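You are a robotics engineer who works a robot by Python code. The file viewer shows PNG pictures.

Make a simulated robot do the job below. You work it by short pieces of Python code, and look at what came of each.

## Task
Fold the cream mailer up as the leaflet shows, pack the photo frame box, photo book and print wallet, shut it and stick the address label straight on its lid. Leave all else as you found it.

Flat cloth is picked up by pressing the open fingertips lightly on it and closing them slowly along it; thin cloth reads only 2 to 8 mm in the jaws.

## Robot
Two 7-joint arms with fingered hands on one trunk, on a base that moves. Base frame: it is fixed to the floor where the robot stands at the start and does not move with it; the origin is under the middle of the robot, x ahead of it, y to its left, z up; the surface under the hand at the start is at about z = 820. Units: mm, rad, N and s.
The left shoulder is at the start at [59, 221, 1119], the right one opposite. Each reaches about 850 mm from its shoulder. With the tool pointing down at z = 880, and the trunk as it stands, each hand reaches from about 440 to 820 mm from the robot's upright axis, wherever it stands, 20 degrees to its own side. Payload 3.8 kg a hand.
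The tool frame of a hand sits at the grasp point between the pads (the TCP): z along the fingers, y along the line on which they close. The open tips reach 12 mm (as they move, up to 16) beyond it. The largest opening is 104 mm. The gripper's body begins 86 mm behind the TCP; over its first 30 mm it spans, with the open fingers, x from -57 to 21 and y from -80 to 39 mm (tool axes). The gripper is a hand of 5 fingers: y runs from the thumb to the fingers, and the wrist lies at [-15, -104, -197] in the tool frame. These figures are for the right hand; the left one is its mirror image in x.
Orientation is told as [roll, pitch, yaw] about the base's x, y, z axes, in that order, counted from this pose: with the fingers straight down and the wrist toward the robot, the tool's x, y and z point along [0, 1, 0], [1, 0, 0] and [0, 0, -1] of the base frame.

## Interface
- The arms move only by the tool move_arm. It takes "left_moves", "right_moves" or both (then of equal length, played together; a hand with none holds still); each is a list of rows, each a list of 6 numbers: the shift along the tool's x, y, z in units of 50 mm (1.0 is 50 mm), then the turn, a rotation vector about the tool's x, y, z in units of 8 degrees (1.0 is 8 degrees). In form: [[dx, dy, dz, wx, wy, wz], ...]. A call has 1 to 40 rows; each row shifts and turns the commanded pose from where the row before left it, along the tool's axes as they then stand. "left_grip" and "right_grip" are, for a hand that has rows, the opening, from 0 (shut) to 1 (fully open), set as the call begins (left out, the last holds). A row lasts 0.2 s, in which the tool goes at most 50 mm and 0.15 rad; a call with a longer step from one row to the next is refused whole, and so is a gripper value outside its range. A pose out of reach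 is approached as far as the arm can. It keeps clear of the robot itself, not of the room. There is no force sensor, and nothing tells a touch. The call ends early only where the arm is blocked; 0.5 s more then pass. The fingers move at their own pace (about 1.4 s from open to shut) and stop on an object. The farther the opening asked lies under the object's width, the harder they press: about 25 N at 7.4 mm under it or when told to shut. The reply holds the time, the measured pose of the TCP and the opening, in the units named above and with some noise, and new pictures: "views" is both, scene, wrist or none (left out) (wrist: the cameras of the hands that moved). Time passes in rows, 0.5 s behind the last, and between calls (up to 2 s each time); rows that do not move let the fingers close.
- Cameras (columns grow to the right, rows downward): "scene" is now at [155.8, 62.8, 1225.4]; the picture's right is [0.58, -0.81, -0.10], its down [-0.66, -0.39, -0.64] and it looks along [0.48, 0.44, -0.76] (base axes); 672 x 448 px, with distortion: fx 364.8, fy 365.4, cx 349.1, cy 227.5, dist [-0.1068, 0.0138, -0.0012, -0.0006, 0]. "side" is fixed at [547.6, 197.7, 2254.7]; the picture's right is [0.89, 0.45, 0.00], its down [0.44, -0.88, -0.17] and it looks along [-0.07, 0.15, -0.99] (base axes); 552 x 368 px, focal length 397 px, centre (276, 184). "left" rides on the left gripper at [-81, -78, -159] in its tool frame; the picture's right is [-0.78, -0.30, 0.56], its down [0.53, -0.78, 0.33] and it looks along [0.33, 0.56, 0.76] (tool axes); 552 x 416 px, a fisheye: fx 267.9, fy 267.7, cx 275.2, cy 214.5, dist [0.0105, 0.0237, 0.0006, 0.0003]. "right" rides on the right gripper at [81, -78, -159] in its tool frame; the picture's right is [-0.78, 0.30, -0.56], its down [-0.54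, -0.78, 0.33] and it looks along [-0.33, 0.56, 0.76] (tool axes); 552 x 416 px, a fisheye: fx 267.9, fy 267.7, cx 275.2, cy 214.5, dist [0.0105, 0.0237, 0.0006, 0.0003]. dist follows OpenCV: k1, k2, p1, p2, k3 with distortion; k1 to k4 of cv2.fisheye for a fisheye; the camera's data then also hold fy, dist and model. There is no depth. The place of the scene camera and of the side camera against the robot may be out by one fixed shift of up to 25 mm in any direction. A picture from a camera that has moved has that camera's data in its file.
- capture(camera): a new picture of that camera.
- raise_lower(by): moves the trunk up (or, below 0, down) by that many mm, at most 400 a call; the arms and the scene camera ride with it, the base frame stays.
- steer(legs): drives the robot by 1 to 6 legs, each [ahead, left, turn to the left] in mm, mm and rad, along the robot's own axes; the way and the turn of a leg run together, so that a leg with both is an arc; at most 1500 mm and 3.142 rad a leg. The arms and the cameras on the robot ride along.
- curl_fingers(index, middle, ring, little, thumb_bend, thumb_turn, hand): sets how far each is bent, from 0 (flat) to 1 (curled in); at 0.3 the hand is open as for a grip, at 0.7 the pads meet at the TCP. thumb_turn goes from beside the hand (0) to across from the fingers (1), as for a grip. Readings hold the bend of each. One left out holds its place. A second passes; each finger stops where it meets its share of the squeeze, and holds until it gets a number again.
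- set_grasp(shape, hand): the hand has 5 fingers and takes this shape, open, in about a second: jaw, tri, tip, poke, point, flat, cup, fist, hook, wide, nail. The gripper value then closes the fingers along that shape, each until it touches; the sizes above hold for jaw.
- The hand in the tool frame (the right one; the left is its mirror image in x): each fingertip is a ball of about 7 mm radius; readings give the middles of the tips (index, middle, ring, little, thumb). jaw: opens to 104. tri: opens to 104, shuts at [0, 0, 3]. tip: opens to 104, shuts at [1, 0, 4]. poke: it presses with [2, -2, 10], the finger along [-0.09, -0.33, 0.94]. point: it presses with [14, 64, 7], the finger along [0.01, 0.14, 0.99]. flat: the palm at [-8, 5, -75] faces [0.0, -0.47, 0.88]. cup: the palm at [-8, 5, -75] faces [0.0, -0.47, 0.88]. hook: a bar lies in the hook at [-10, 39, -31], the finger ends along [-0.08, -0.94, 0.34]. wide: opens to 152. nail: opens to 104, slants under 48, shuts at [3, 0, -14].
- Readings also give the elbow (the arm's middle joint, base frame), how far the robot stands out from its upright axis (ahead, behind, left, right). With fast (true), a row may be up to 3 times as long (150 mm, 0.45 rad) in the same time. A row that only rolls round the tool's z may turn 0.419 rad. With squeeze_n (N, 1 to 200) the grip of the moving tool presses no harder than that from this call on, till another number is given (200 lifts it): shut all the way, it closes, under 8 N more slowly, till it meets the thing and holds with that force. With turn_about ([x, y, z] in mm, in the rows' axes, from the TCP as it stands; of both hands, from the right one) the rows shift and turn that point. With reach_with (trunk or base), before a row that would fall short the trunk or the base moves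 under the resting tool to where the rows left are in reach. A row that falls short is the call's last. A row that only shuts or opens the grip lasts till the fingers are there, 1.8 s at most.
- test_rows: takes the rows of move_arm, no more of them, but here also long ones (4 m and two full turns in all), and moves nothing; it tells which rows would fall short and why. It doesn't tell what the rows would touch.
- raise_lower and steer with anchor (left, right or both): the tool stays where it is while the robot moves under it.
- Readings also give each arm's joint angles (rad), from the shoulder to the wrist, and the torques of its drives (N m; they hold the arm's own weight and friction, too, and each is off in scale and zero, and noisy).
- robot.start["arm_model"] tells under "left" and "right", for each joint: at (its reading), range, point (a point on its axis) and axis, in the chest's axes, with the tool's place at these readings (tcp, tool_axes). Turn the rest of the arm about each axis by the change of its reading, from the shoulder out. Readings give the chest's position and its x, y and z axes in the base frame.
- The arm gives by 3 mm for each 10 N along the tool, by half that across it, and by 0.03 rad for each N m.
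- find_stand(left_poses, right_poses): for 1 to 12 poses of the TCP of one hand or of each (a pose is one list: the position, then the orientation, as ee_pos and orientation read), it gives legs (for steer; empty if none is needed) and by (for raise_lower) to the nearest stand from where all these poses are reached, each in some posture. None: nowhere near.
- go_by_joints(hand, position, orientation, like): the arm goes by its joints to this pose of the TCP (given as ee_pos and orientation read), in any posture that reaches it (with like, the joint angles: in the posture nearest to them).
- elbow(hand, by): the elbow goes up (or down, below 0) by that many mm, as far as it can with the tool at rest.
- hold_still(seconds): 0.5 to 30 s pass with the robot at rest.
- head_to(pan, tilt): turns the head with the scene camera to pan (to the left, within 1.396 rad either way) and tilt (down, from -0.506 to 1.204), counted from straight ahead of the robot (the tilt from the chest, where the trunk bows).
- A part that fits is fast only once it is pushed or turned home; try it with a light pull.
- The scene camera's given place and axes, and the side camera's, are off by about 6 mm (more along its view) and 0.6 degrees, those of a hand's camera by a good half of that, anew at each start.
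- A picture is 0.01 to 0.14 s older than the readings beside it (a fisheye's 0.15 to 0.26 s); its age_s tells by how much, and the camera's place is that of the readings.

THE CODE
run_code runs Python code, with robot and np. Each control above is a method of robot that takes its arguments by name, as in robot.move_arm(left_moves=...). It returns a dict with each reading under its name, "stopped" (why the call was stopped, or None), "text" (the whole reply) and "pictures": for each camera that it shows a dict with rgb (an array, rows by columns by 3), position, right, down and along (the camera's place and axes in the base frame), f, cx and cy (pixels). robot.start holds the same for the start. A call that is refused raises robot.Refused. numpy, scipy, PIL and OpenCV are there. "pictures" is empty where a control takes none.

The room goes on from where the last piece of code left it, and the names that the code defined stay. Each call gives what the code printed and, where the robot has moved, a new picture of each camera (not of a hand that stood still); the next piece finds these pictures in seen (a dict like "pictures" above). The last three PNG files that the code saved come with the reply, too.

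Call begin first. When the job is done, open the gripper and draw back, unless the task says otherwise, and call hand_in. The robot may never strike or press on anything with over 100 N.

Request:
begin()

```text
The code runs in /workdir/runs/start0.
clock: 0.0
left_ee_pos: [366.0, 470.9, 1078.2]
left_orientation: [0.002, 0.001, 0.0]
left_width: 103.6
left_shape: jaw
left_bend: [0.3, 0.3, 0.3, 0.3, 0.3, 0.97]
left_fingertips: [[-6.7, 57.3, 2.0], [10.4, 59.4, 4.0], [27.5, 60.5, 0.0], [42.6, 57.2, -19.2], [-0.1, -59.0, 1.8]]
left_joint angles: [0.246, 1.051, 0.869, 2.075, 1.281, -1.965, 0.094]
left_joint torques: [5.88, 13.36, 2.99, 1.76, -0.19, 0.65, -0.04]
left_elbow: [85.6, 484.7, 994.1]
right_ee_pos: [426.2, 62.4, 1083.7]
right_orientation: [0.001, 0.0, -0.003]
right_width: 103.6
right_shape: jaw
right_bend: [0.3, 0.3, 0.3, 0.3, 0.3, 0.97]
right_fingertips: [[6.4, 58.1, 2.5], [-11.1, 58.6, 4.5], [-28.3, 59.2, -0.1], [-42.7, 57.0, -19.0], [0.2, -58.8, 2.0]]
right_joint angles: [1.791, 0.192, -1.126, 1.901, 1.065, -2.011, 1.459]
right_joint torques: [14.77, 0.83, 6.85, -0.91, -0.76, 0.08, 0.07]
right_elbow: [350.6, -250.6, 1146.6]
trunk travel left (down, up): [-200.0, 256.0]
robot x, y, heading: [-1.6, -2.0, -0.004]
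stands out: [502.0, 316.0, 549.0, 317.0]
chest position: [20.1, -0.1, 1125.9]
chest axes: [[0.9851, 0.0, -0.1721], [0.0, 1.0, -0.0001], [0.1721, 0.0001, 0.9851]]
head pan, tilt: [0.627, 0.728]
at 0 s; pictures: scene, right, left, side
```

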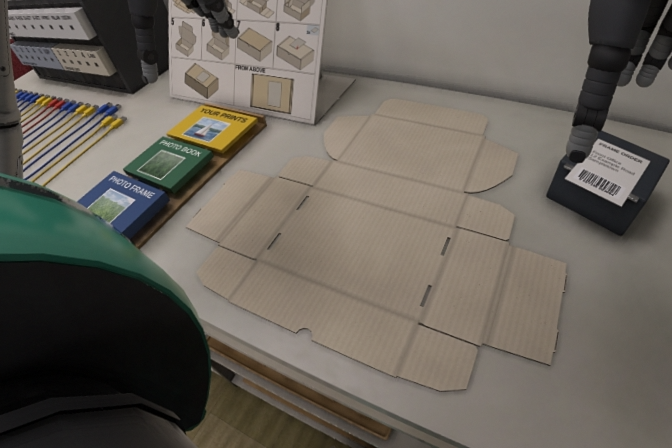

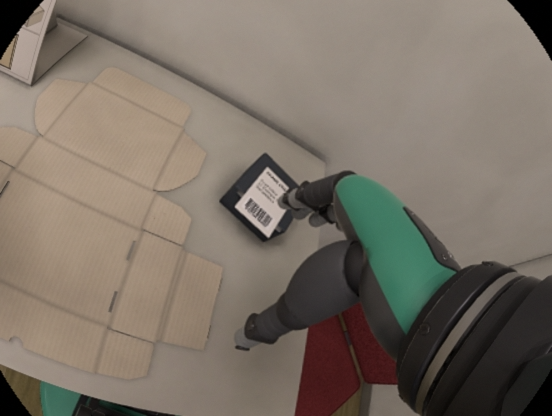

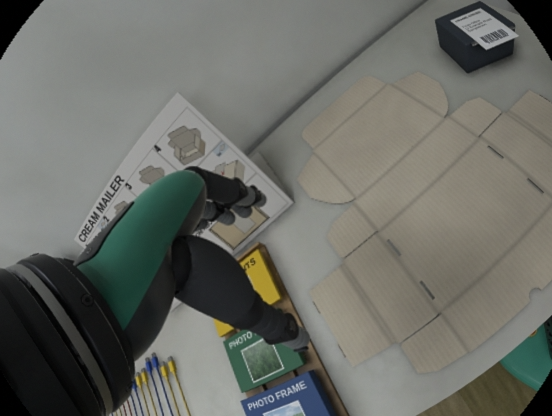

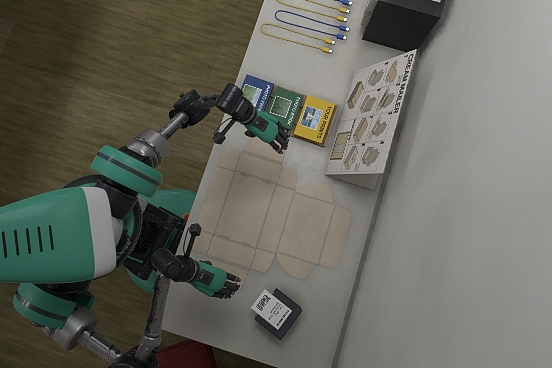

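```python
import numpy as np, cv2
from PIL import Image
print(robot.start.keys())
print(robot.start['arm_model'])
for k,v in robot.start['pictures'].items():
    print(k,{a:(b if a!='rgb' else b.shape) for a,b in v.items()})
r=robot.head_to(pan=0.85,tilt=0.45)
print(r['text'])
p=r['pictures']['scene']
Image.fromarray(p['rgb']).resize((1344,896),Image.LANCZOS).save('a.png')
```

```text
dict_keys(['stopped', 'text', 'clock', 'left_ee_pos', 'left_orientation', 'left_width', 'left_shape', 'left_bend', 'left_fingertips', 'left_joint angles', 'left_joint torques', 'left_elbow', 'right_ee_pos', 'right_orientation', 'right_width', 'right_shape', 'right_bend', 'right_fingertips', 'right_joint angles', 'right_joint torques', 'right_elbow', 'trunk travel left (down, up)', 'robot x, y, heading', 'stands out', 'chest position', 'chest axes', 'head pan, tilt', 'pictures', 'arm_model'])
{'left': {'at': [0.24609, 1.05139, 0.86987, 2.0745, 1.28072, -1.96507, 0.09442], 'range': [[-1.15192, 2.96706], [-0.40143, 2.56563], [-2.56563, 2.56563], [0.03491, 2.51327], [-2.86234, 2.86234], [-2.00713, 2.00713], [-3.00197, 3.00197]], 'point': [[39.7, 151.9, 0.2], [39.7, 220.9, 0.3], [50.3, 297.0, -41.9], [88.8, 485.7, -116.6], [135.0, 504.5, -19.6], [212.5, 485.1, 188.6], [252.7, 485.1, 151.0]], 'axis': [[0.0, -1.0, -0.0001], [0.9698, 0.0, 0.2439], [-0.121, -0.8682, 0.4812], [0.8778, -0.32, -0.3566], [-0.3476, 0.0869, -0.9336], [-0.0649, -0.9955, -0.0685], [-0.7301, 0.0006, 0.6833]], 'slides': [False, False, False, False, False, False, False], 'tcp': [349.3, 470.0, 12.2], 'tool_axes': [[0.0004, 1.0, -0.0004], [0.9851, -0.0004, 0.1718], [0.1718, -0.0005, -0.9851]]}, 'right': {'at': [1.79071, 0.19146, -1.12556, 1.90101, 1.06413, -2.0101, 1.45979], 'range': [[-1.15192, 2.96706], [-0.40143, 2.56563], [-2.56563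, 2.56563], [0.03491, 2.51327], [-2.86234, 2.86234], [-2.00713, 2.00713], [-3.00197, 3.00197]], 'point': [[39.7, -152.2, 0.2], [39.7, -221.3, 0.2], [123.6, -237.9, 19.0], [321.7, -250.6, 76.3], [323.9, -153.0, 124.9], [270.1, 47.7, 206.0], [310.3, 47.6, 168.4]], 'axis': [[0.0, -1.0, -0.0001], [0.2183, 0.0001, -0.9759], [0.958, -0.1903, 0.2143], [-0.277, -0.423, 0.8628], [-0.2411, 0.8998, 0.3637], [0.6789, -0.1114, 0.7257], [0.7302, -0.0008, -0.6832]], 'slides': [False, False, False, False, False, False, False], 'tcp': [406.9, 62.5, 29.6], 'tool_axes': [[0.001, 1.0, 0.0], [0.9851, -0.001, 0.172], [0.172, -0.0002, -0.9851]]}}
scene {'position': array([ 155.8,   62.8, 1225.4]), 'right': array([ 0.5776, -0.8101, -0.1008]), 'down': array([-0.6595, -0.3902, -0.6425]), 'along': array([ 0.4812,  0.4376, -0.7596]), 'f': 364.8, 'cx': 349.1, 'cy': 227.5, 'fy': 365.4, 'dist': array([-0.1068,  0.0138, -0.0012, -0.0006,  0.    ]), 'model': 'radial', 'age_s': 0.031, 'rgb': (448, 672, 3)}
right {'position': array([ 348.1,  144.5, 1242.6]), 'right': array([ 0.2953, -0.7757,  0.5578]), 'down': array([-0.7768, -0.5348, -0.3325]), 'along': array([ 0.5562, -0.335 , -0.7605]), 'f': 267.9, 'cx': 275.2, 'cy': 214.5, 'fy': 267.7, 'dist': array([0.0105, 0.0237, 0.0006, 0.0003]), 'model': 'fisheye', 'age_s': 0.219, 'rgb': (416, 552, 3)}
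left {'position': array([ 288.2,  390.4, 1235.4]), 'right': array([-0.2956, -0.7756, -0.5577]), 'down': array([-0.7769,  0.5349, -0.3321]), 'along': array([ 0.5559,  0.3351, -0.7607]), 'f': 267.9, 'cx': 275.2, 'cy': 214.5, 'fy': 267.7, 'dist': array([0.0105, 0.0237, 0.0006, 0.0003]), 'model': 'fisheye', 'age_s': 0.205, 'rgb': (416, 552, 3)}
side {'position': array([ 547.6,  197.7, 2254.7]), 'right': array([0.8938, 0.4484, 0.    ]), 'down': array([ 0.4422, -0.8813, -0.1668]), 'along': array([-0.0748,  0.149 , -0.986 ]), 'f': 396.7, 'cx': 276.0, 'cy': 184.0, 'age_s': 0.042, 'rgb': (368, 552, 3)}
clock: 1.2
left_ee_pos: [366.0, 470.9, 1078.2]
left_orientation: [0.002, 0.001, 0.0]
left_width: 103.6
left_shape: jaw
left_bend: [0.3, 0.3, 0.3, 0.3, 0.3, 0.97]
left_fingertips: [[-6.7, 57.3, 2.0], [10.4, 59.4, 4.0], [27.5, 60.5, 0.0], [42.6, 57.2, -19.2], [-0.1, -59.0, 1.8]]
left_joint angles: [0.246, 1.051, 0.869, 2.075, 1.281, -1.965, 0.094]
left_joint torques: [5.83, 13.52, 3.02, 1.97, -0.18, 0.7, -0.04]
left_elbow: [85.6, 484.7, 994.1]
right_ee_pos: [426.2, 62.4, 1083.7]
right_orientation: [0.001, 0.0, -0.003]
right_width: 103.6
right_shape: jaw
right_bend: [0.3, 0.3, 0.3, 0.3, 0.3, 0.97]
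right_fingertips: [[6.4, 58.1, 2.5], [-11.1, 58.6, 4.5], [-28.3, 59.2, -0.1], [-42.7, 57.0, -19.0], [0.2, -58.8, 2.0]]
right_joint angles: [1.791, 0.192, -1.126, 1.901, 1.065, -2.011, 1.459]
right_joint torques: [14.7, 0.72, 6.82, -0.85, -0.77, 0.06, 0.07]
right_elbow: [350.6, -250.6, 1146.6]
trunk travel left (down, up): [-200.0, 256.0]
robot x, y, heading: [-1.6, -2.0, -0.004]
stands out: [502.0, 316.0, 549.0, 317.0]
chest position: [20.1, -0.1, 1125.9]
chest axes: [[0.9851, 0.0, -0.1721], [0.0, 1.0, -0.0002], [0.1721, 0.0002, 0.9851]]
head pan, tilt: [0.85, 0.45]
at 1 s; pictures: scene, side, a.png
```

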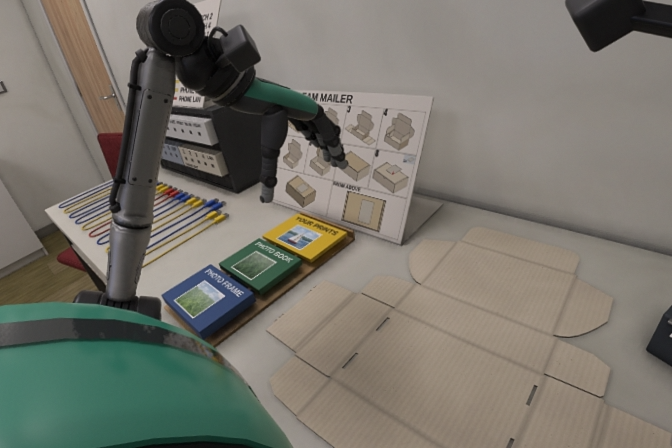

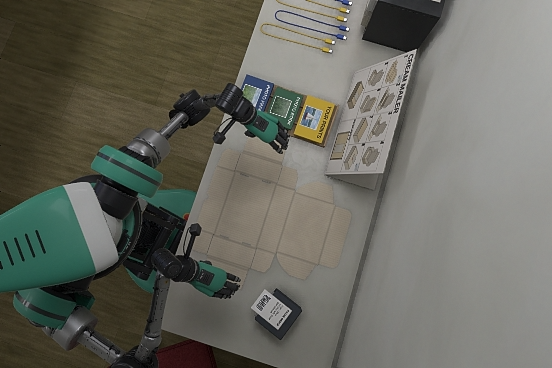

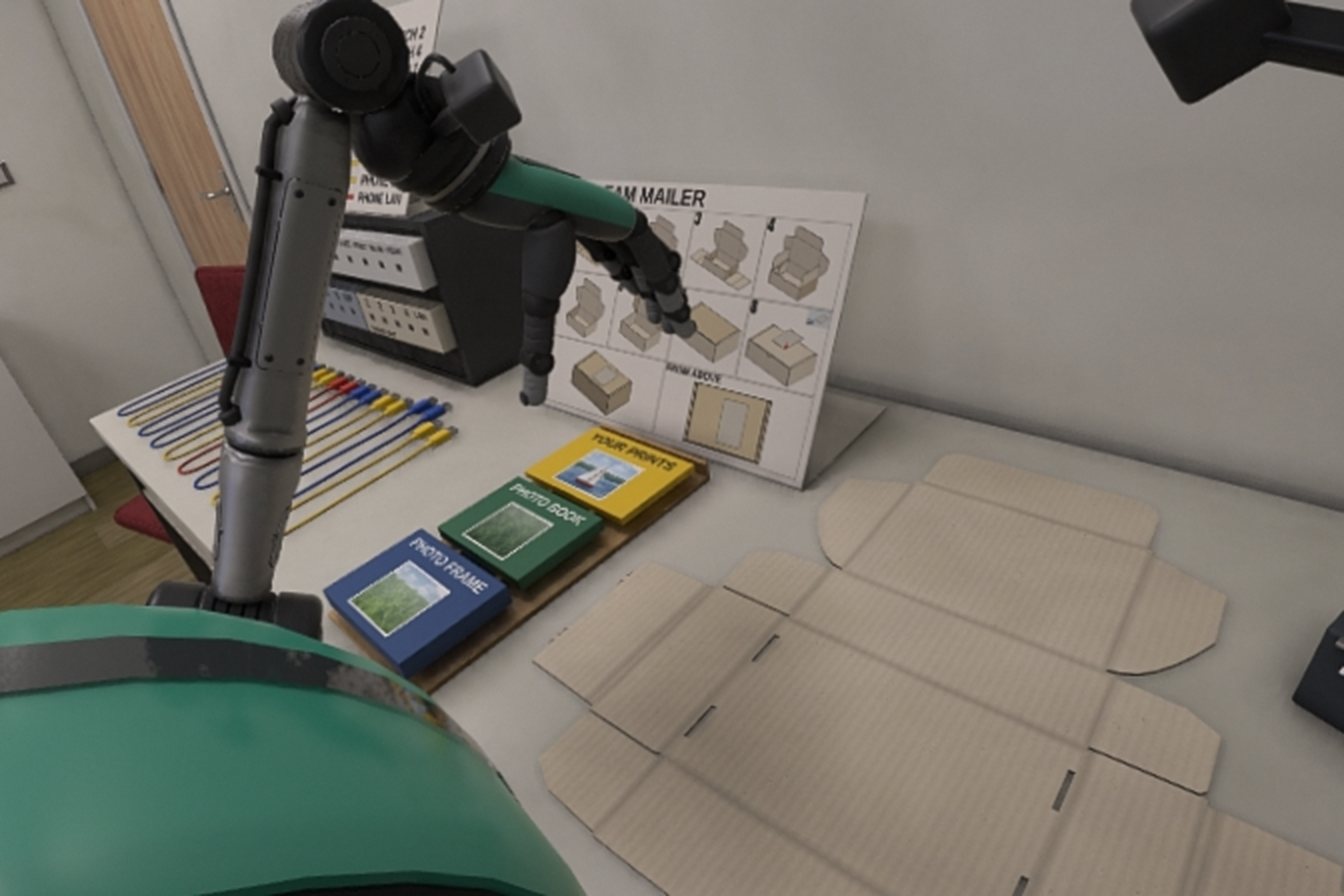

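```python
src = r'''
import numpy as np, cv2
from PIL import Image, ImageDraw
from scipy.spatial.transform import Rotation as Rot, Slerp
np.set_printoptions(precision=1,suppress=True,linewidth=160)
R0=np.array([[0,1,0],[1,0,0],[0,0,-1.]]).T
def ori2R(o): return Rot.from_euler('xyz',o).as_matrix()@R0
def R2ori(R): return Rot.from_matrix(R@R0.T).as_euler('xyz')
def Kof(p): return np.array([[p['f'],0,p['cx']],[0,p.get('fy',p['f']),p['cy']],[0,0,1.]])
def Rc(p): return np.array([p['right'],p['down'],p['along']],float).T
def rays(p,uv):
    uv=np.array(uv,float).reshape(-1,1,2)
    m=p.get('model')
    if m=='fisheye': n=cv2.fisheye.undistortPoints(uv,Kof(p),np.array(p['dist'],float))
    elif m=='radial': n=cv2.undistortPointsIter(uv,Kof(p),np.array(p['dist'],float),None,None,(3,50,1e-9)) if hasattr(cv2,'undistortPointsIter') else cv2.undistortPoints(uv,Kof(p),np.array(p['dist'],float))
    else: n=cv2.undistortPoints(uv,Kof(p),None)
    n=n.reshape(-1,2); d=np.c_[n,np.ones(len(n))]@Rc(p).T
    return d/np.linalg.norm(d,axis=1)[:,None]
def onz(p,uv,z):
    d=rays(p,uv); o=np.array(p['position'],float)
    return o+d*((z-o[2])/d[:,2])[:,None]
def proj(p,X):
    X=np.array(X,float).reshape(-1,3); c=(X-np.array(p['position']))@Rc(p)
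    m=p.get('model'); K=Kof(p)
    if m=='fisheye':
        r=np.hypot(c[:,0],c[:,1])+1e-9; th=np.arctan2(r,c[:,2]); k=p['dist']
        td=th*(1+k[0]*th**2+k[1]*th**4+k[2]*th**6+k[3]*th**8)
        x=c[:,0]/r*td; y=c[:,1]/r*td
    else:
        zz=np.maximum(c[:,2],1e-3)
        x=c[:,0]/zz; y=c[:,1]/zz
        if m=='radial':
            k=p['dist']; r2=x*x+y*y; s=1+k[0]*r2+k[1]*r2**2+k[4]*r2**3
            x,y=x*s+2*k[2]*x*y+k[3]*(r2+2*x*x), y*s+k[2]*(r2+2*y*y)+2*k[3]*x*y
    return np.c_[K[0,0]*x+K[0,2],K[1,1]*y+K[1,2]]
def tri(obs):
    A=np.zeros((3,3));b=np.zeros(3);L=[]
    for p,uv in obs:
        d=rays(p,[uv])[0];o=np.array(p['position'],float);M=np.eye(3)-np.outer(d,d);A+=M;b+=M@o;L.append((M,o))
    X=np.linalg.solve(A,b)
    return X,[round(float(np.linalg.norm(M@(X-o))),1) for M,o in L]
def crop(p,box,s=4,name='a.png',grid=0):
    rgb=p['rgb'] if isinstance(p,dict) else p
    im=Image.fromarray(rgb).crop(box); im=im.resize((int(im.width*s),int(im.height*s)),Image.BICUBIC)
    if grid:
        d=ImageDraw.Draw(im)
        for x in range((box[0]//grid+1)*grid,box[2],grid):
            X=(x-box[0]+.5)*s; d.line([(X,0),(X,8)],fill=(255,0,0)); d.text((X+2,8),str(x),fill=(255,0,0))
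        for y in range((box[1]//grid+1)*grid,box[3],grid):
            Y=(y-box[1]+.5)*s; d.line([(0,Y),(8,Y)],fill=(255,0,0)); d.text((10,Y-4),str(y),fill=(255,0,0))
    if name: im.save(name)
    return im
'''
open('h1.py','w').write(src); exec(src)
S=robot.start['pictures']
# table edge
print(onz(S['side'],[(262,5),(160,325),(330,366),(400,120)],820))
print(onz(S['scene'],[(186,228),(197,275),(468,389),(551,364),(567,262),(383,99),(487,120),(258,259),(418,321),(456,227),(311,187)],820))
for a,b in [((468,389),(148,376)),((551,364),(206,348)),((567,262),(222,266)),((447,246),(131,250)),((426,295),(112,301))]:
    print(tri([(S['scene'],a),(S['right'],b)]))
crop(S['side'],(150,40,450,360),3.5,'a.png',20)
```

```text
[[  65.8 1033.9  820. ]
 [ 301.9 -207.7  820. ]
 [ 884.8  -64.6  820. ]
 [ 746.9  842.9  820. ]]
[[278.5 520.5 820. ]
 [230.5 432.  820. ]
 [295.2  57.2 820. ]
 [366.9  -8.7 820. ]
 [510.8  14.3 820. ]
 [734.2 438.2 820. ]
 [761.4 224.3 820. ]
 [298.7 374.5 820. ]
 [336.3 140.7 820. ]
 [491.5 164.8 820. ]
 [451.3 401.2 820. ]]
(array([289.4,  58.4, 835.5]), [1.0, 1.0])
(array([362.9,  -7.9, 828.4]), [0.7, 0.7])
(array([499.5,  18.1, 831. ]), [2.7, 2.7])
(array([444.4, 160.1, 832.4]), [2.4, 2.4])
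(array([364.2, 148.4, 833.8]), [2.1, 2.1])
at 1 s; pictures: a.png
```

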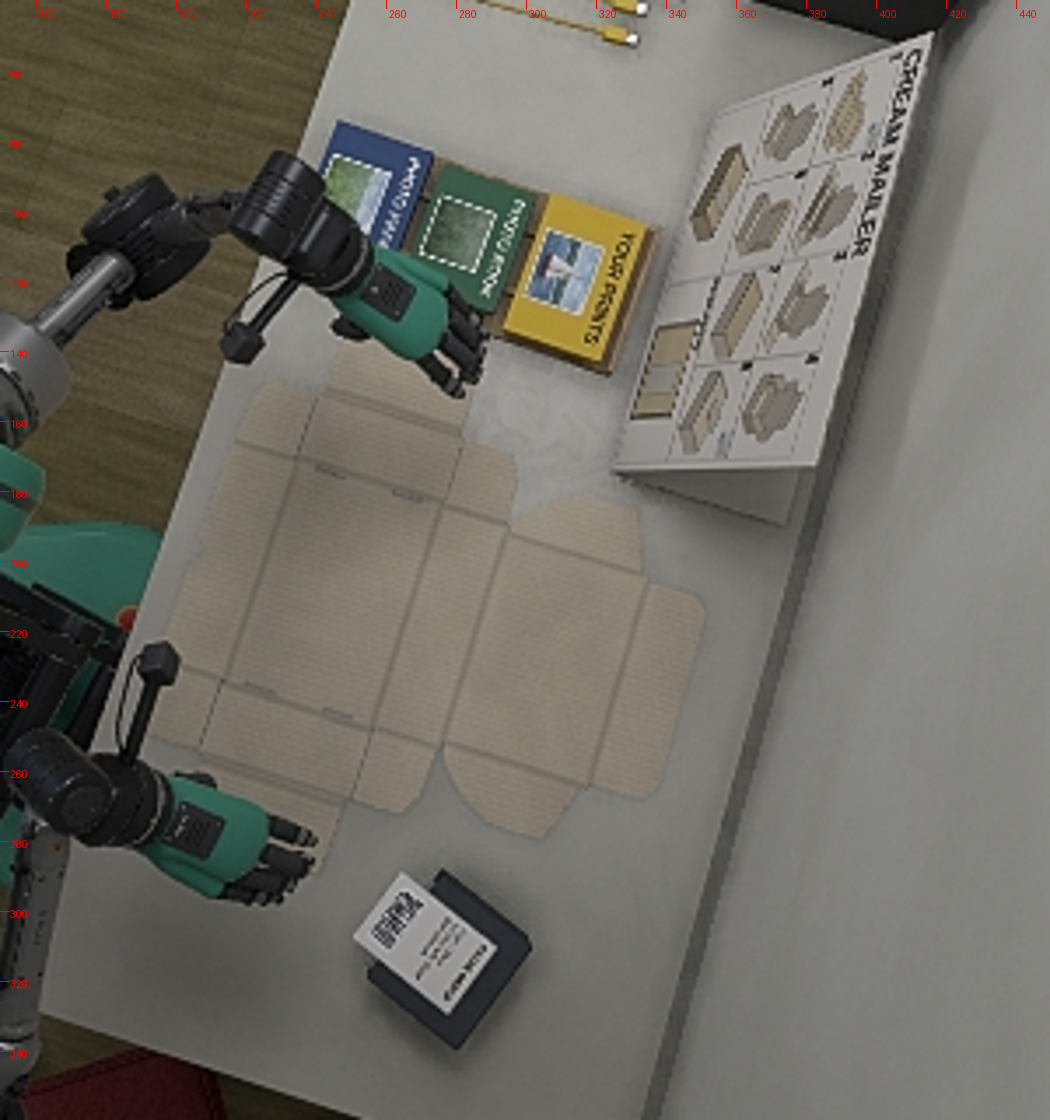

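```python
src2 = r'''
ST={}
def upd(r):
    for k,v in r.items():
        if k not in('pictures','text'): ST[k]=v
    if r.get('stopped'): print('STOPPED:',r['stopped'])
    return r
def pose(h): return np.array(ST[h+'_ee_pos'],float), ori2R(ST[h+'_orientation'])
def tips(h):
    p,R=pose(h); return p+np.array(ST[h+'_fingertips'])@R.T
def interp(p0,Ra,p1,Rb,n):
    rv=Rot.from_matrix(Ra.T@Rb).as_rotvec()
    return [(p0+(p1-p0)*i/n, Ra@Rot.from_rotvec(rv*i/n).as_matrix()) for i in range(1,n+1)]
def nsteps(p0,Ra,p1,Rb,step,rstep):
    return int(max(1,np.ceil(np.linalg.norm(p1-p0)/step),np.ceil(Rot.from_matrix(Ra.T@Rb).magnitude()/rstep)))
def torows(p0,Ra,path):
    rows=[]
    for p,R in path:
        rows.append(list(Ra.T@(p-p0)/50)+list(Rot.from_matrix(Ra.T@R).as_rotvec()/np.radians(8)))
        p0,Ra=p,R
    return [[float(x) for x in r] for r in rows]
'''
open('h2.py','w').write(src2); exec(src2)
upd(r)
P1=r['pictures']['scene']
def s2(u,v): return (150+u/3.5-.5,40+v/3.5-.5)
print('leaflet BR',tri([(S['side'],s2(613,468)),(P1,(402,243.5))]))
print('leaflet TR',tri([(S['side'],s2(815,466)),(P1,(433,96.5))]))
print(onz(S['side'],[s2(715,112)],825),onz(S['side'],[s2(935,33)],1060))
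print(tips('left'),tips('right'))
```

```text
leaflet BR (array([588.3, 518.5, 826.5]), [13.1, 13.1])
leaflet TR (array([ 734.4,  542.2, 1081.6]), [8.9, 8.9])
[[509.6 939.2 825. ]] [[ 665.3  979.5 1060. ]]
[[ 423.3  464.2 1076.1]
 [ 425.4  481.3 1074.2]
 [ 426.5  498.4 1078.2]
 [ 423.2  513.5 1097.4]
 [ 307.   470.8 1076.5]] [[ 484.3   68.6 1081.2]
 [ 484.8   51.1 1079.2]
 [ 485.3   33.9 1083.8]
 [ 483.1   19.5 1102.7]
 [ 367.4   62.8 1081.7]]
at 1 s; pictures: none, as the robot has not moved
```

```python
r=upd(robot.steer(legs=[[-150,0,0],[0,0,0.18],[35,185,0]]))
print(r['text'])
r=upd(robot.head_to(pan=0.0,tilt=0.75))
```

```text
clock: 4.9
left_ee_pos: [127.8, 720.0, 1077.2]
left_orientation: [-0.001, 0.002, 0.178]
left_width: 103.6
left_shape: jaw
left_bend: [0.3, 0.3, 0.3, 0.3, 0.3, 0.97]
left_fingertips: [[-6.7, 57.3, 2.0], [10.4, 59.4, 4.0], [27.5, 60.5, 0.0], [42.6, 57.2, -19.2], [-0.1, -59.0, 1.8]]
left_joint angles: [0.246, 1.052, 0.869, 2.075, 1.281, -1.965, 0.096]
left_joint torques: [5.73, 12.95, 3.14, 1.52, -0.14, 0.76, -0.11]
left_elbow: [-150.3, 684.6, 996.8]
right_ee_pos: [258.7, 329.2, 1084.6]
right_orientation: [-0.001, 0.0, 0.18]
right_width: 103.6
right_shape: jaw
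right_bend: [0.3, 0.3, 0.3, 0.3, 0.3, 0.97]
right_fingertips: [[6.4, 58.1, 2.5], [-11.1, 58.6, 4.5], [-28.3, 59.2, -0.1], [-42.7, 57.0, -19.0], [0.2, -58.8, 2.0]]
right_joint angles: [1.791, 0.19, -1.126, 1.901, 1.065, -2.011, 1.459]
right_joint torques: [14.79, 0.66, 6.85, -1.18, -0.75, -0.02, 0.06]
right_elbow: [241.3, 9.0, 1144.6]
trunk travel left (down, up): [-200.0, 256.0]
robot x, y, heading: [-149.7, 194.4, 0.176]
stands out: [502.0, 349.0, 550.0, 360.0]
chest position: [-128.7, 196.1, 1125.8]
chest axes: [[0.9694, 0.1749, -0.1723], [-0.1778, 0.9841, -0.0013], [0.1694, 0.0319, 0.985]]
head pan, tilt: [0.85, 0.45]
at 7 s; pictures: scene, right, left, side
```

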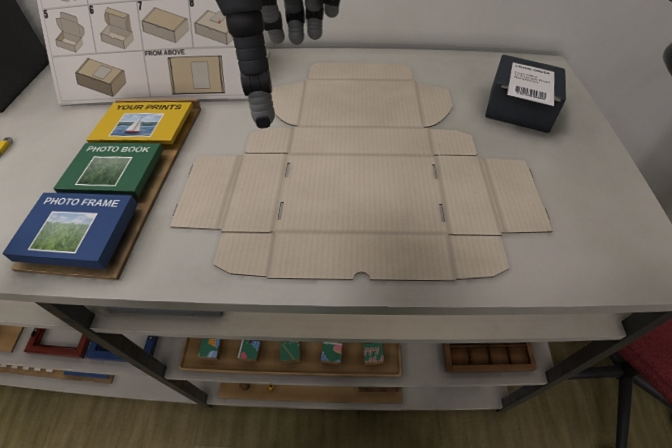

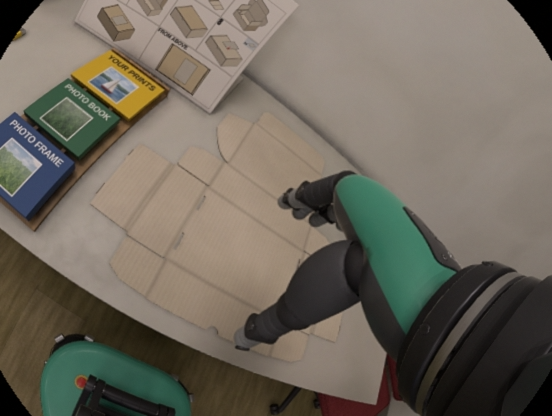

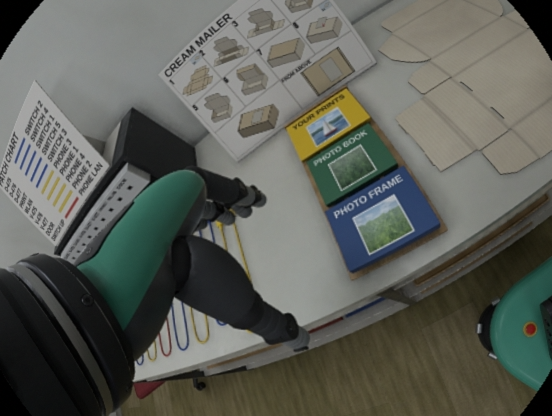

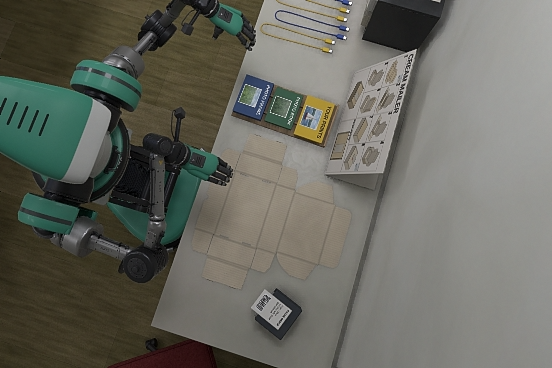

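```python
src3 = r'''
def mkpath(h,wps,step=30,rstep=0.12,start=None):
    p,R=start if start is not None else pose(h); path=[]
    for (p1,R1) in wps:
        p1=np.array(p1,float); R1=R if R1 is None else R1
        path+=interp(p,R,p1,R1,nsteps(p,R,p1,R1,step,rstep)); p,R=p1,R1
    return path
def play(L=None,Rr=None,lg=None,rg=None,views='none',test=False,**kw):
    n=max(len(L or []),len(Rr or [])); out=None
    rows={}
    for h,P in(('left',L),('right',Rr)):
        if P:
            P=list(P)+[P[-1]]*(n-len(P)); rows[h]=torows(*pose(h),P)
    for i in range(0,n,40):
        a={h+'_moves':rows[h][i:i+40] for h in rows}
        if test:
            out=robot.test_rows(**a); print(out['text']); return out
        if lg is not None and L: a['left_grip']=lg
        if rg is not None and Rr: a['right_grip']=rg
        out=upd(robot.move_arm(views=views,**a,**kw))
        if out['stopped']: break
    for h,P in(('left',L),('right',Rr)):
        if P:
            p,R=pose(h); e=p-P[-1][0]
            print(h,'err',e,'rot %.3f'%Rot.from_matrix(R.T@P[-1][1]).magnitude(),'w',ST[h+'_width'],'t',ST['clock'])
    return out
def go(h,p,R=None,g=None,step=30,rstep=0.12,**kw):
    P=mkpath(h,[(p,R)],step,rstep)
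    return play(L=P,lg=g,**kw) if h=='left' else play(Rr=P,rg=g,**kw)
def cap(c): return robot.capture(camera=c)['pictures'][c]
'''
open('h3.py','w').write(src3); exec(src3)
PS0=seen['scene']; PR0=seen['right']; PL0=seen['left']; PD0=seen['side']
go('left',[400,790,1030],ori2R([0,-0.35,0.18]),test=True)
go('left',[400,790,1030],ori2R([0,-0.35,0.18]))
p=cap('left'); crop(p,(0,0,552,416),2.5,'a.png')
```

```text
every row is in reach
left fingertips at the last pose, as now bent (base frame): [[456.0, 795.0, 1047.0], [454.0, 812.0, 1047.0], [451.0, 828.0, 1051.0], [439.0, 841.0, 1068.0], [346.0, 781.0, 1008.0]]
left err [2.6 0.7 0.3] rot 0.006 w 103.6 t 9.0
at 9 s; pictures: scene, left, side, a.png
```

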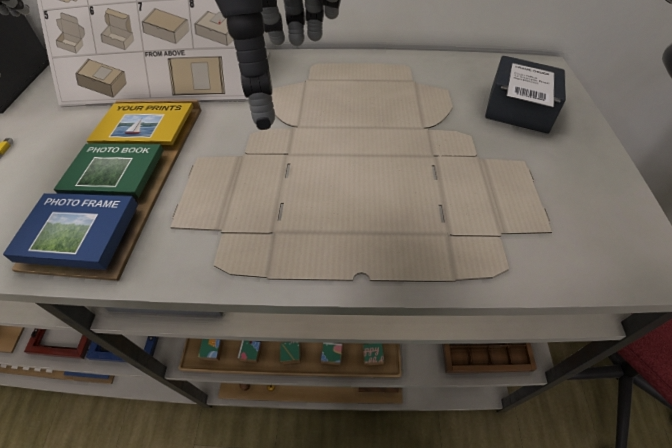

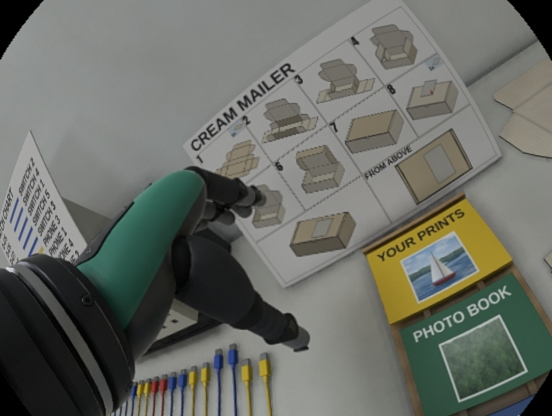

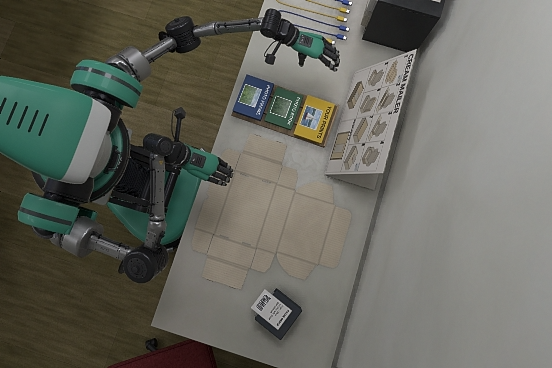

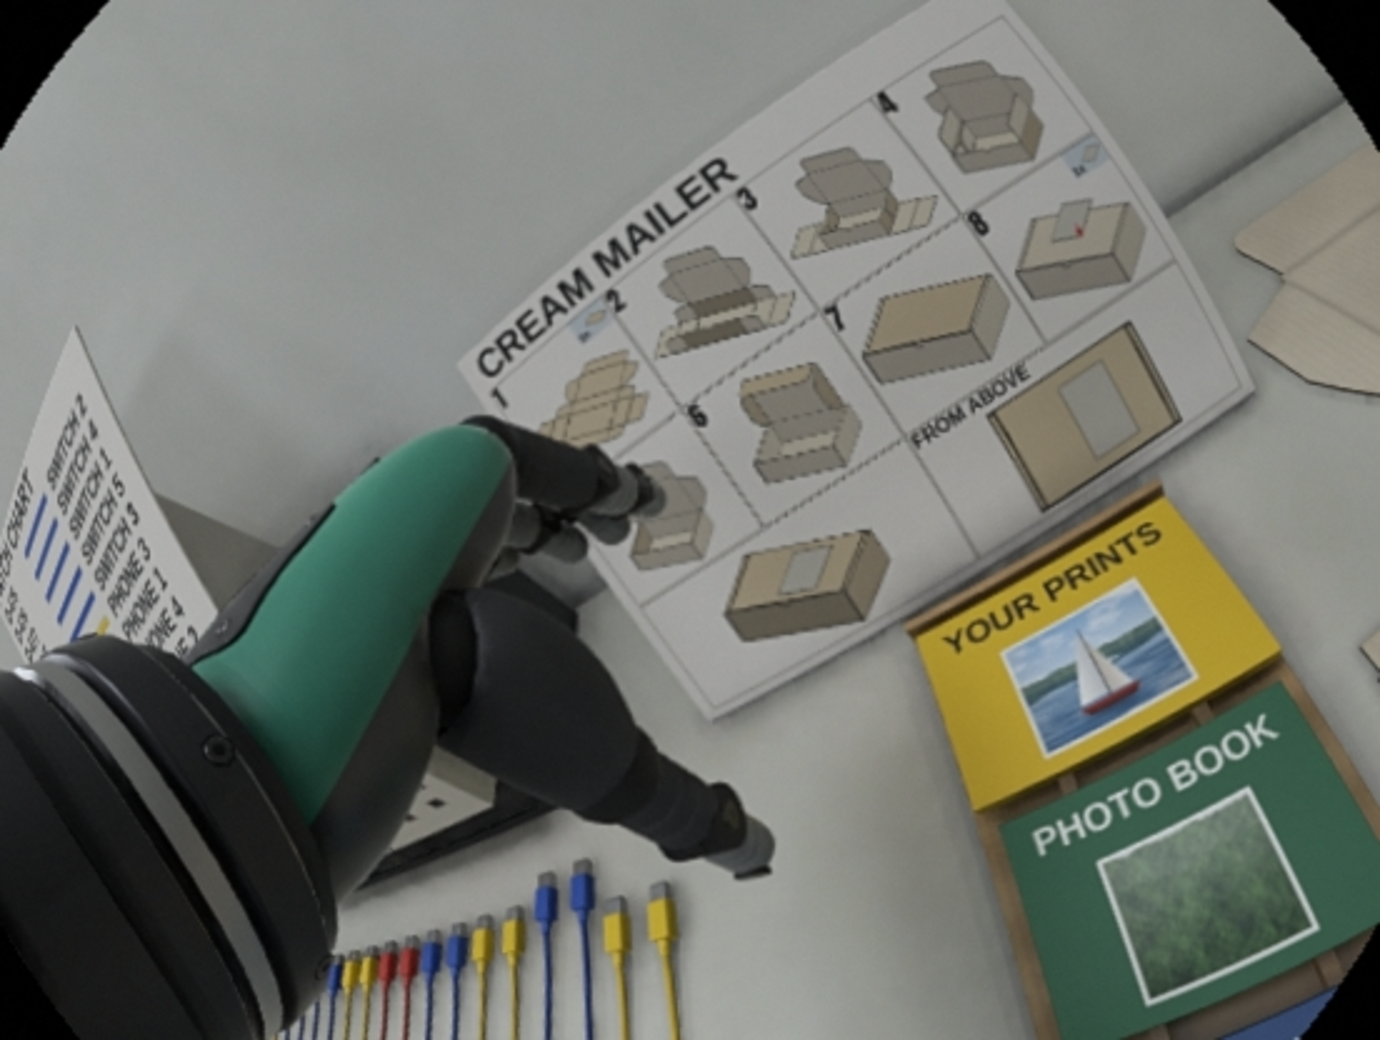

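```python
pa=p
BL,e1=tri([(pa,(284.5,287)),(PL0,(238,161)),(PS0,(59,104))]); BR,e2=tri([(pa,(501.5,157)),(PL0,(377,63)),(PR0,(211,113))])
TL,e3=tri([(pa,(183,145)),(PL0,(158,74))]); TR,e4=tri([(PR0,(298,5)),(P1,(433,96.5))])
print(BL,e1,BR,e2,TL,e3,TR,e4)
go('left',[470,790,975],ori2R([0,-0.2,0.18]),test=True)
```

```text
[544.9 953.2 803.9] [7.2, 4.3, 3.1] [604.3 518.9 806.9] [1.8, 2.0, 1.2] [ 631.4  936.4 1096.9] [1.1, 1.1] [ 757.9  549.3 1073.2] [1.3, 1.3]
every row is in reach
left fingertips at the last pose, as now bent (base frame): [[526.0, 794.0, 984.0], [524.0, 811.0, 983.0], [521.0, 827.0, 987.0], [512.0, 841.0, 1005.0], [411.0, 780.0, 961.0]]
at 9 s; pictures: scene, side
```

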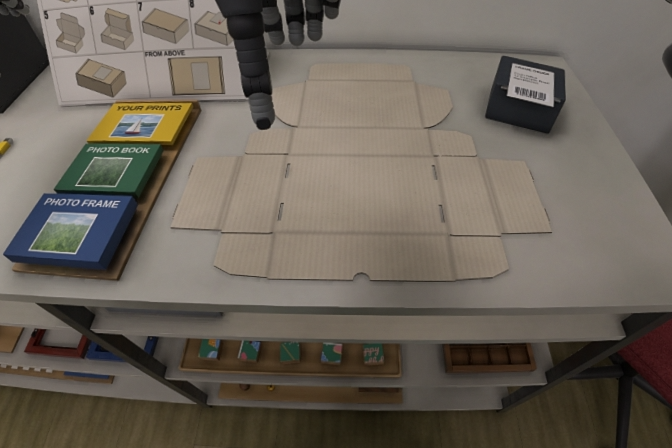

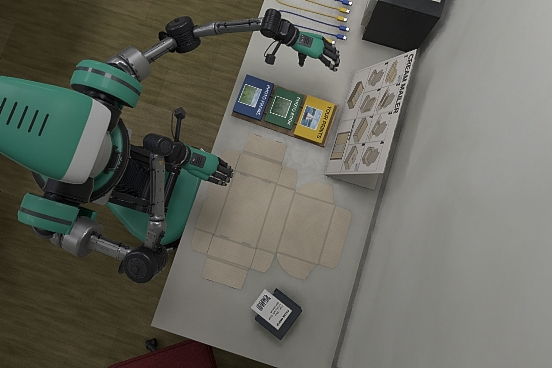

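```python
def rect(p,O,ex,ey,w,h,s):
    xs,ys=np.meshgrid((np.arange(int(w*s))+.5)/s,(np.arange(int(h*s))+.5)/s)
    X=np.array(O)+xs[...,None]*np.array(ex)+ys[...,None]*np.array(ey)
    uv=proj(p,X.reshape(-1,3)).reshape(xs.shape+(2,)).astype(np.float32)
    return cv2.remap(p['rgb'],uv[...,0],uv[...,1],cv2.INTER_CUBIC)
def capavg(c,n=4):
    ps=[cap(c) for i in range(n)]; q=dict(ps[-1]); q['rgb']=np.mean([a['rgb'] for a in ps],0).astype(np.uint8)
    for k in('position','right','down','along'): q[k]=np.mean([a[k] for a in ps],0)
    return q
ex=np.array([np.sin(.176),-np.cos(.176),0]); ey=np.array([-np.cos(.176)*.48,-np.sin(.176)*.48,-.877])
O=np.array([665,955,1095.])
go('left',[480,840,1000],ori2R([0,-0.3,0.35]))
robot.hold_still(seconds=0.5)
p=capavg('left'); Image.fromarray(rect(p,O-ex*20-ey*20,ex,ey,470,360,3)).save('a.png')
go('left',[505,730,1000],ori2R([0,-0.3,0.35]))
robot.hold_still(seconds=0.5)
p=capavg('left'); Image.fromarray(rect(p,O-ex*20-ey*20,ex,ey,470,360,3)).save('b.png')
```

```text
left err [-1.9 -2.3 -0.4] rot 0.006 w 103.6 t 10.3
left err [1.1 1.8 2.5] rot 0.006 w 103.6 t 12.1
at 13 s; pictures: scene, left, side, a.png, b.png
```

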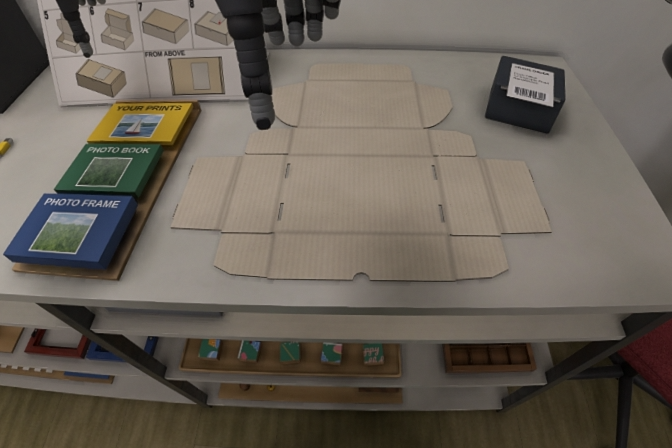

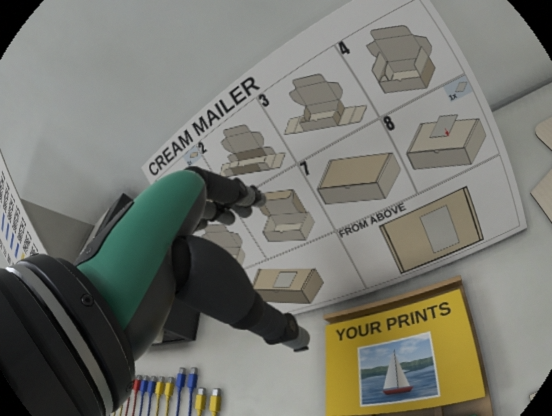

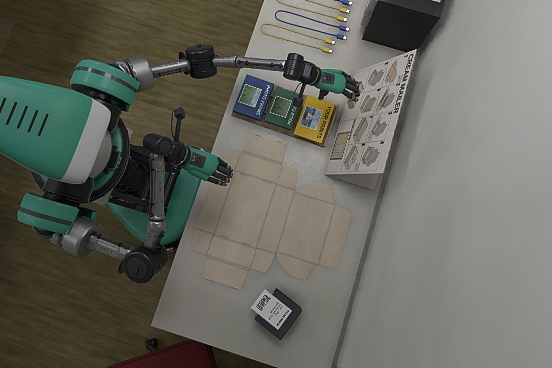

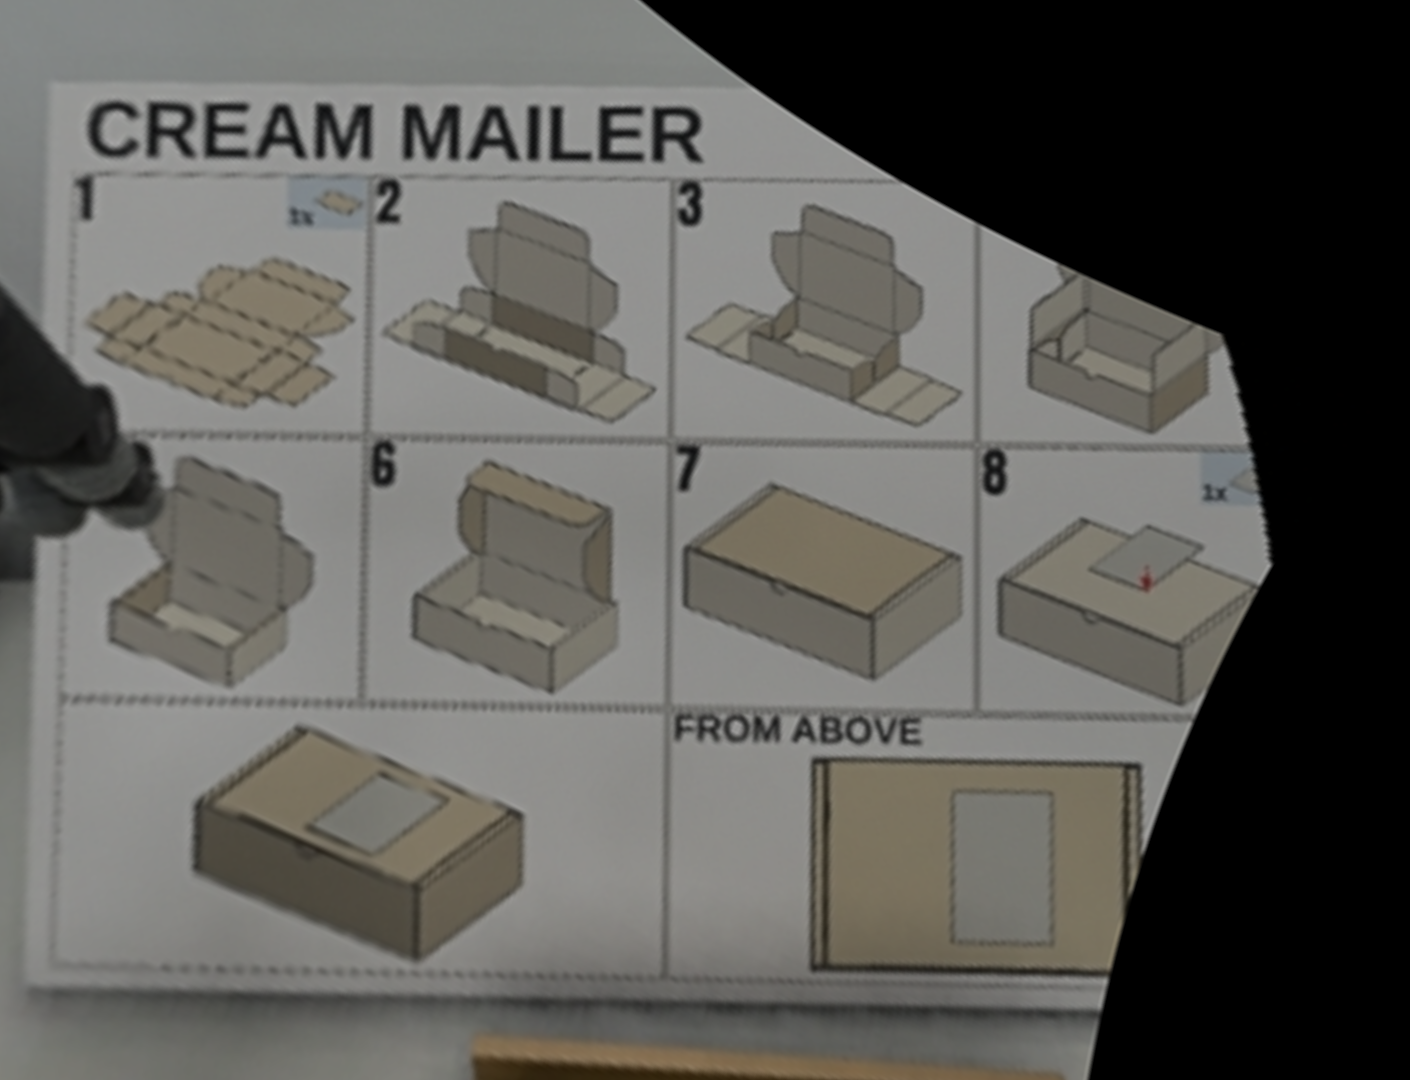

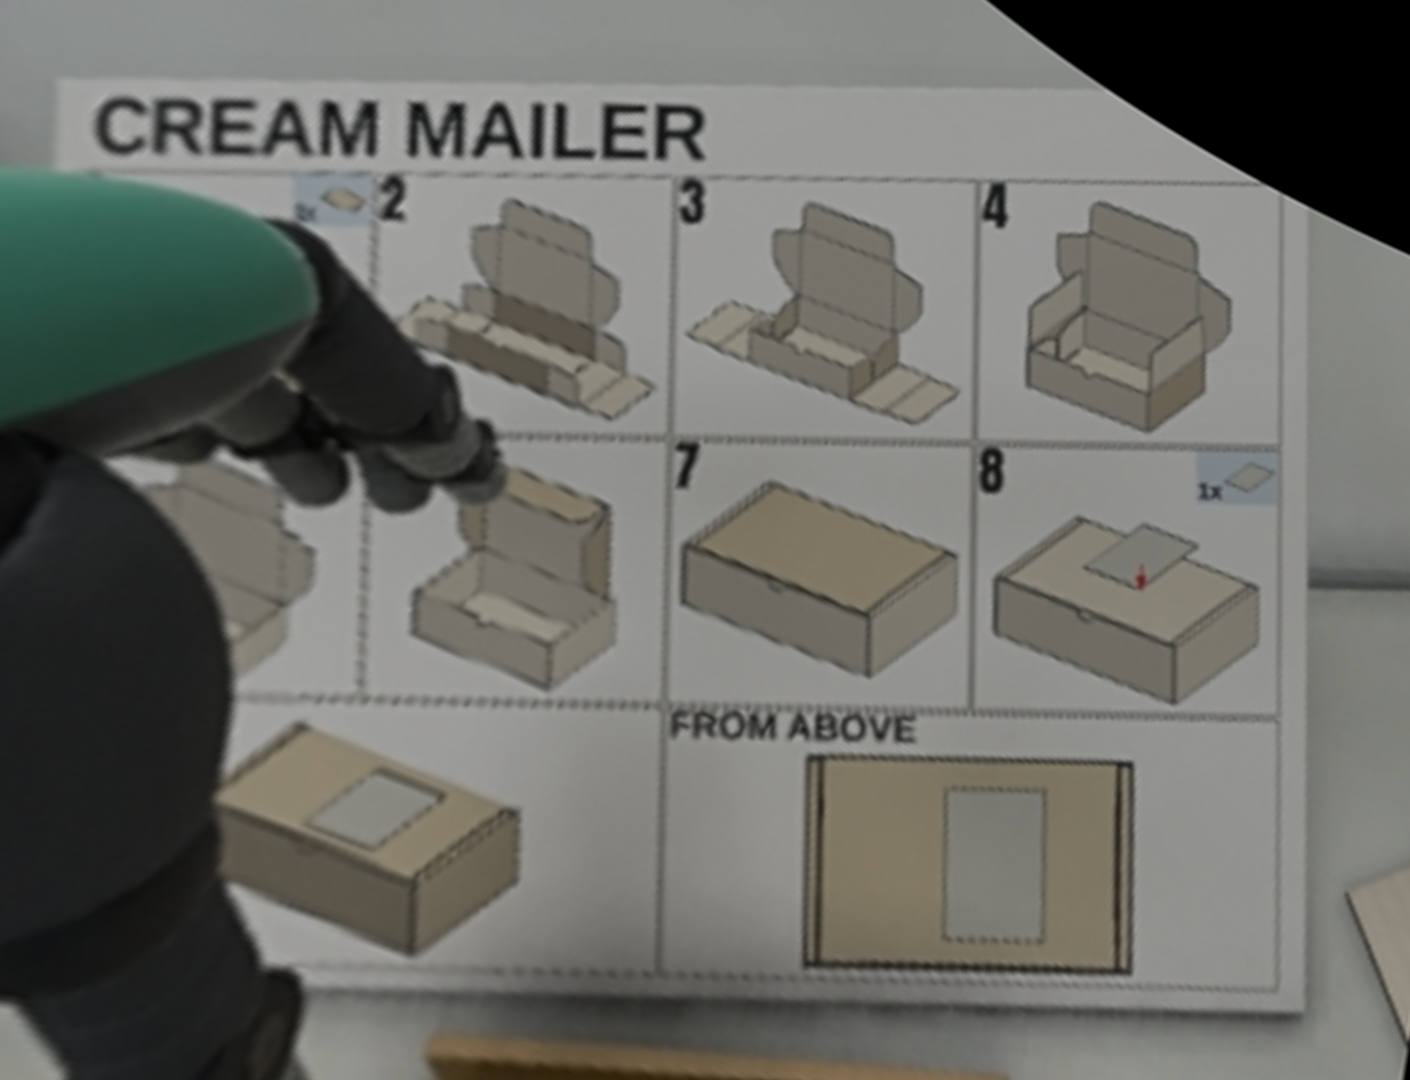

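```python
src4=r'''
def Rz(a): return Rot.from_euler('z',a).as_matrix()
class F: pass
WF=F(); WF.o=np.array([395,272,0.]); WF.a=0.176
def w2b(p): return np.array(p,float)@Rz(WF.a).T+WF.o
def b2w(p): return (np.array(p,float)-WF.o)@Rz(WF.a)
def Rw(roll=0,pitch=0,yaw=0): return Rz(WF.a)@ori2R(np.radians([roll,pitch,yaw]))
def top(p,z,x0,x1,y0,y1,s=2,name=None,grid=50):
    # picture with work x up, work y to the left
    im=rect(p,w2b([x1,y1,z]),Rz(WF.a)@[0,-1,0],Rz(WF.a)@[-1,0,0],y1-y0,x1-x0,s)
    im=Image.fromarray(im); d=ImageDraw.Draw(im)
    if grid:
        for y in range(int(np.ceil(y0/grid))*grid,y1,grid):
            X=(y1-y)*s; d.line([(X,0),(X,8)],fill=(255,0,0)); d.text((X+2,8),str(y),fill=(255,0,0))
            for x in range(int(np.ceil(x0/grid))*grid,x1,grid):
                Y=(x1-x)*s; d.line([(X-2,Y),(X+2,Y)],fill=(255,0,0)); d.line([(X,Y-2),(X,Y+2)],fill=(255,0,0))
        for x in range(int(np.ceil(x0/grid))*grid,x1,grid):
            Y=(x1-x)*s; d.text((2,Y-4),str(x),fill=(255,0,0))
    if name: im.save(name)
    return im
'''
open('h4.py','w').write(src4); exec(src4)
for i in range(4):
    r=upd(robot.hold_still(seconds=0.5)); print(r['left_ee_pos'],r['left_orientation'],r['right_ee_pos'],r['robot x, y, heading'],r['chest position'])
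PLp=mkpath('left',[(w2b([0,420,1040]),Rw()),(w2b([0,250,1000]),Rw())])
PRp=mkpath('right',[(w2b([-40,-100,1080]),Rw()),(w2b([0,-250,1000]),Rw())])
play(PLp,PRp,test=True)
```

```text
[506.5, 732.0, 1002.9] [-0.003, -0.303, 0.346] [259.2, 328.8, 1085.1] [-149.7, 193.9, 0.176] [-129.4, 194.4, 1126.6]
[506.4, 732.1, 1002.8] [-0.003, -0.303, 0.346] [259.2, 328.8, 1085.1] [-149.7, 193.9, 0.176] [-129.4, 194.4, 1126.6]
[506.4, 732.2, 1002.9] [-0.003, -0.303, 0.346] [259.2, 328.8, 1085.1] [-149.7, 193.9, 0.176] [-129.4, 194.4, 1126.6]
[506.4, 732.2, 1002.9] [-0.003, -0.303, 0.346] [259.2, 328.8, 1085.1] [-149.7, 193.9, 0.176] [-129.4, 194.4, 1126.6]
every row is in reach
left fingertips at the last pose, as now bent (base frame): [[409.0, 522.0, 995.0], [407.0, 539.0, 994.0], [405.0, 556.0, 998.0], [399.0, 570.0, 1017.0], [293.0, 507.0, 997.0]]
right fingertips at the last pose, as now bent (base frame): [[494.0, 42.0, 998.0], [498.0, 25.0, 997.0], [501.0, 8.0, 1001.0], [501.0, -7.0, 1020.0], [380.0, 15.0, 999.0]]
at 15 s; pictures: scene, side
```

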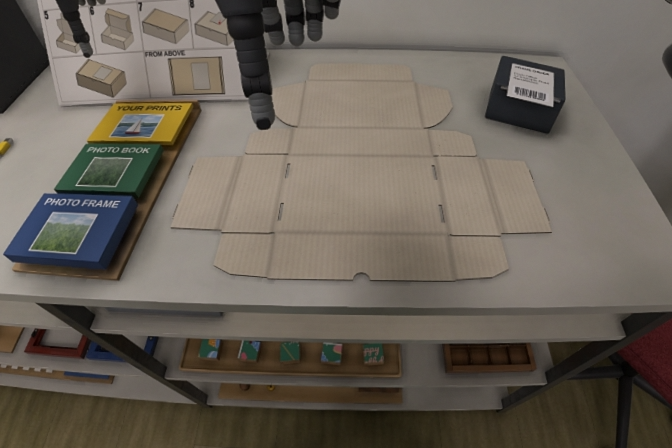

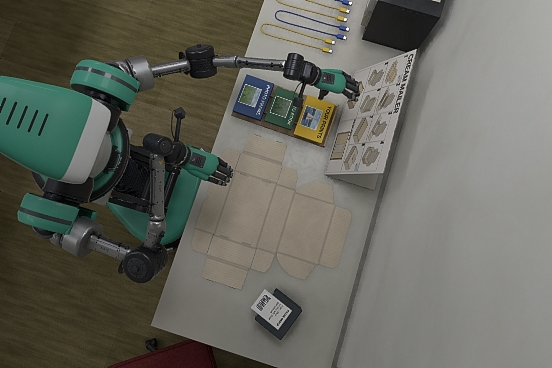

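```python
play(PLp,PRp)
upd(robot.hold_still(seconds=0.5))
A={c:capavg(c,3) for c in('scene','left','right','side')}
top(A['scene'],822,-200,420,-330,330,1.8,'a.png')
top(A['left'],822,-200,420,-330,330,1.8,'b.png')
top(A['right'],822,-200,420,-330,330,1.8,'c.png')
```

```text
left err [-1.  -0.8 -3.1] rot 0.006 w 103.6 t 17.8
right err [2.  0.2 0.2] rot 0.004 w 103.6 t 17.8
at 18 s; pictures: scene, right, left, side, a.png, b.png, c.png
```

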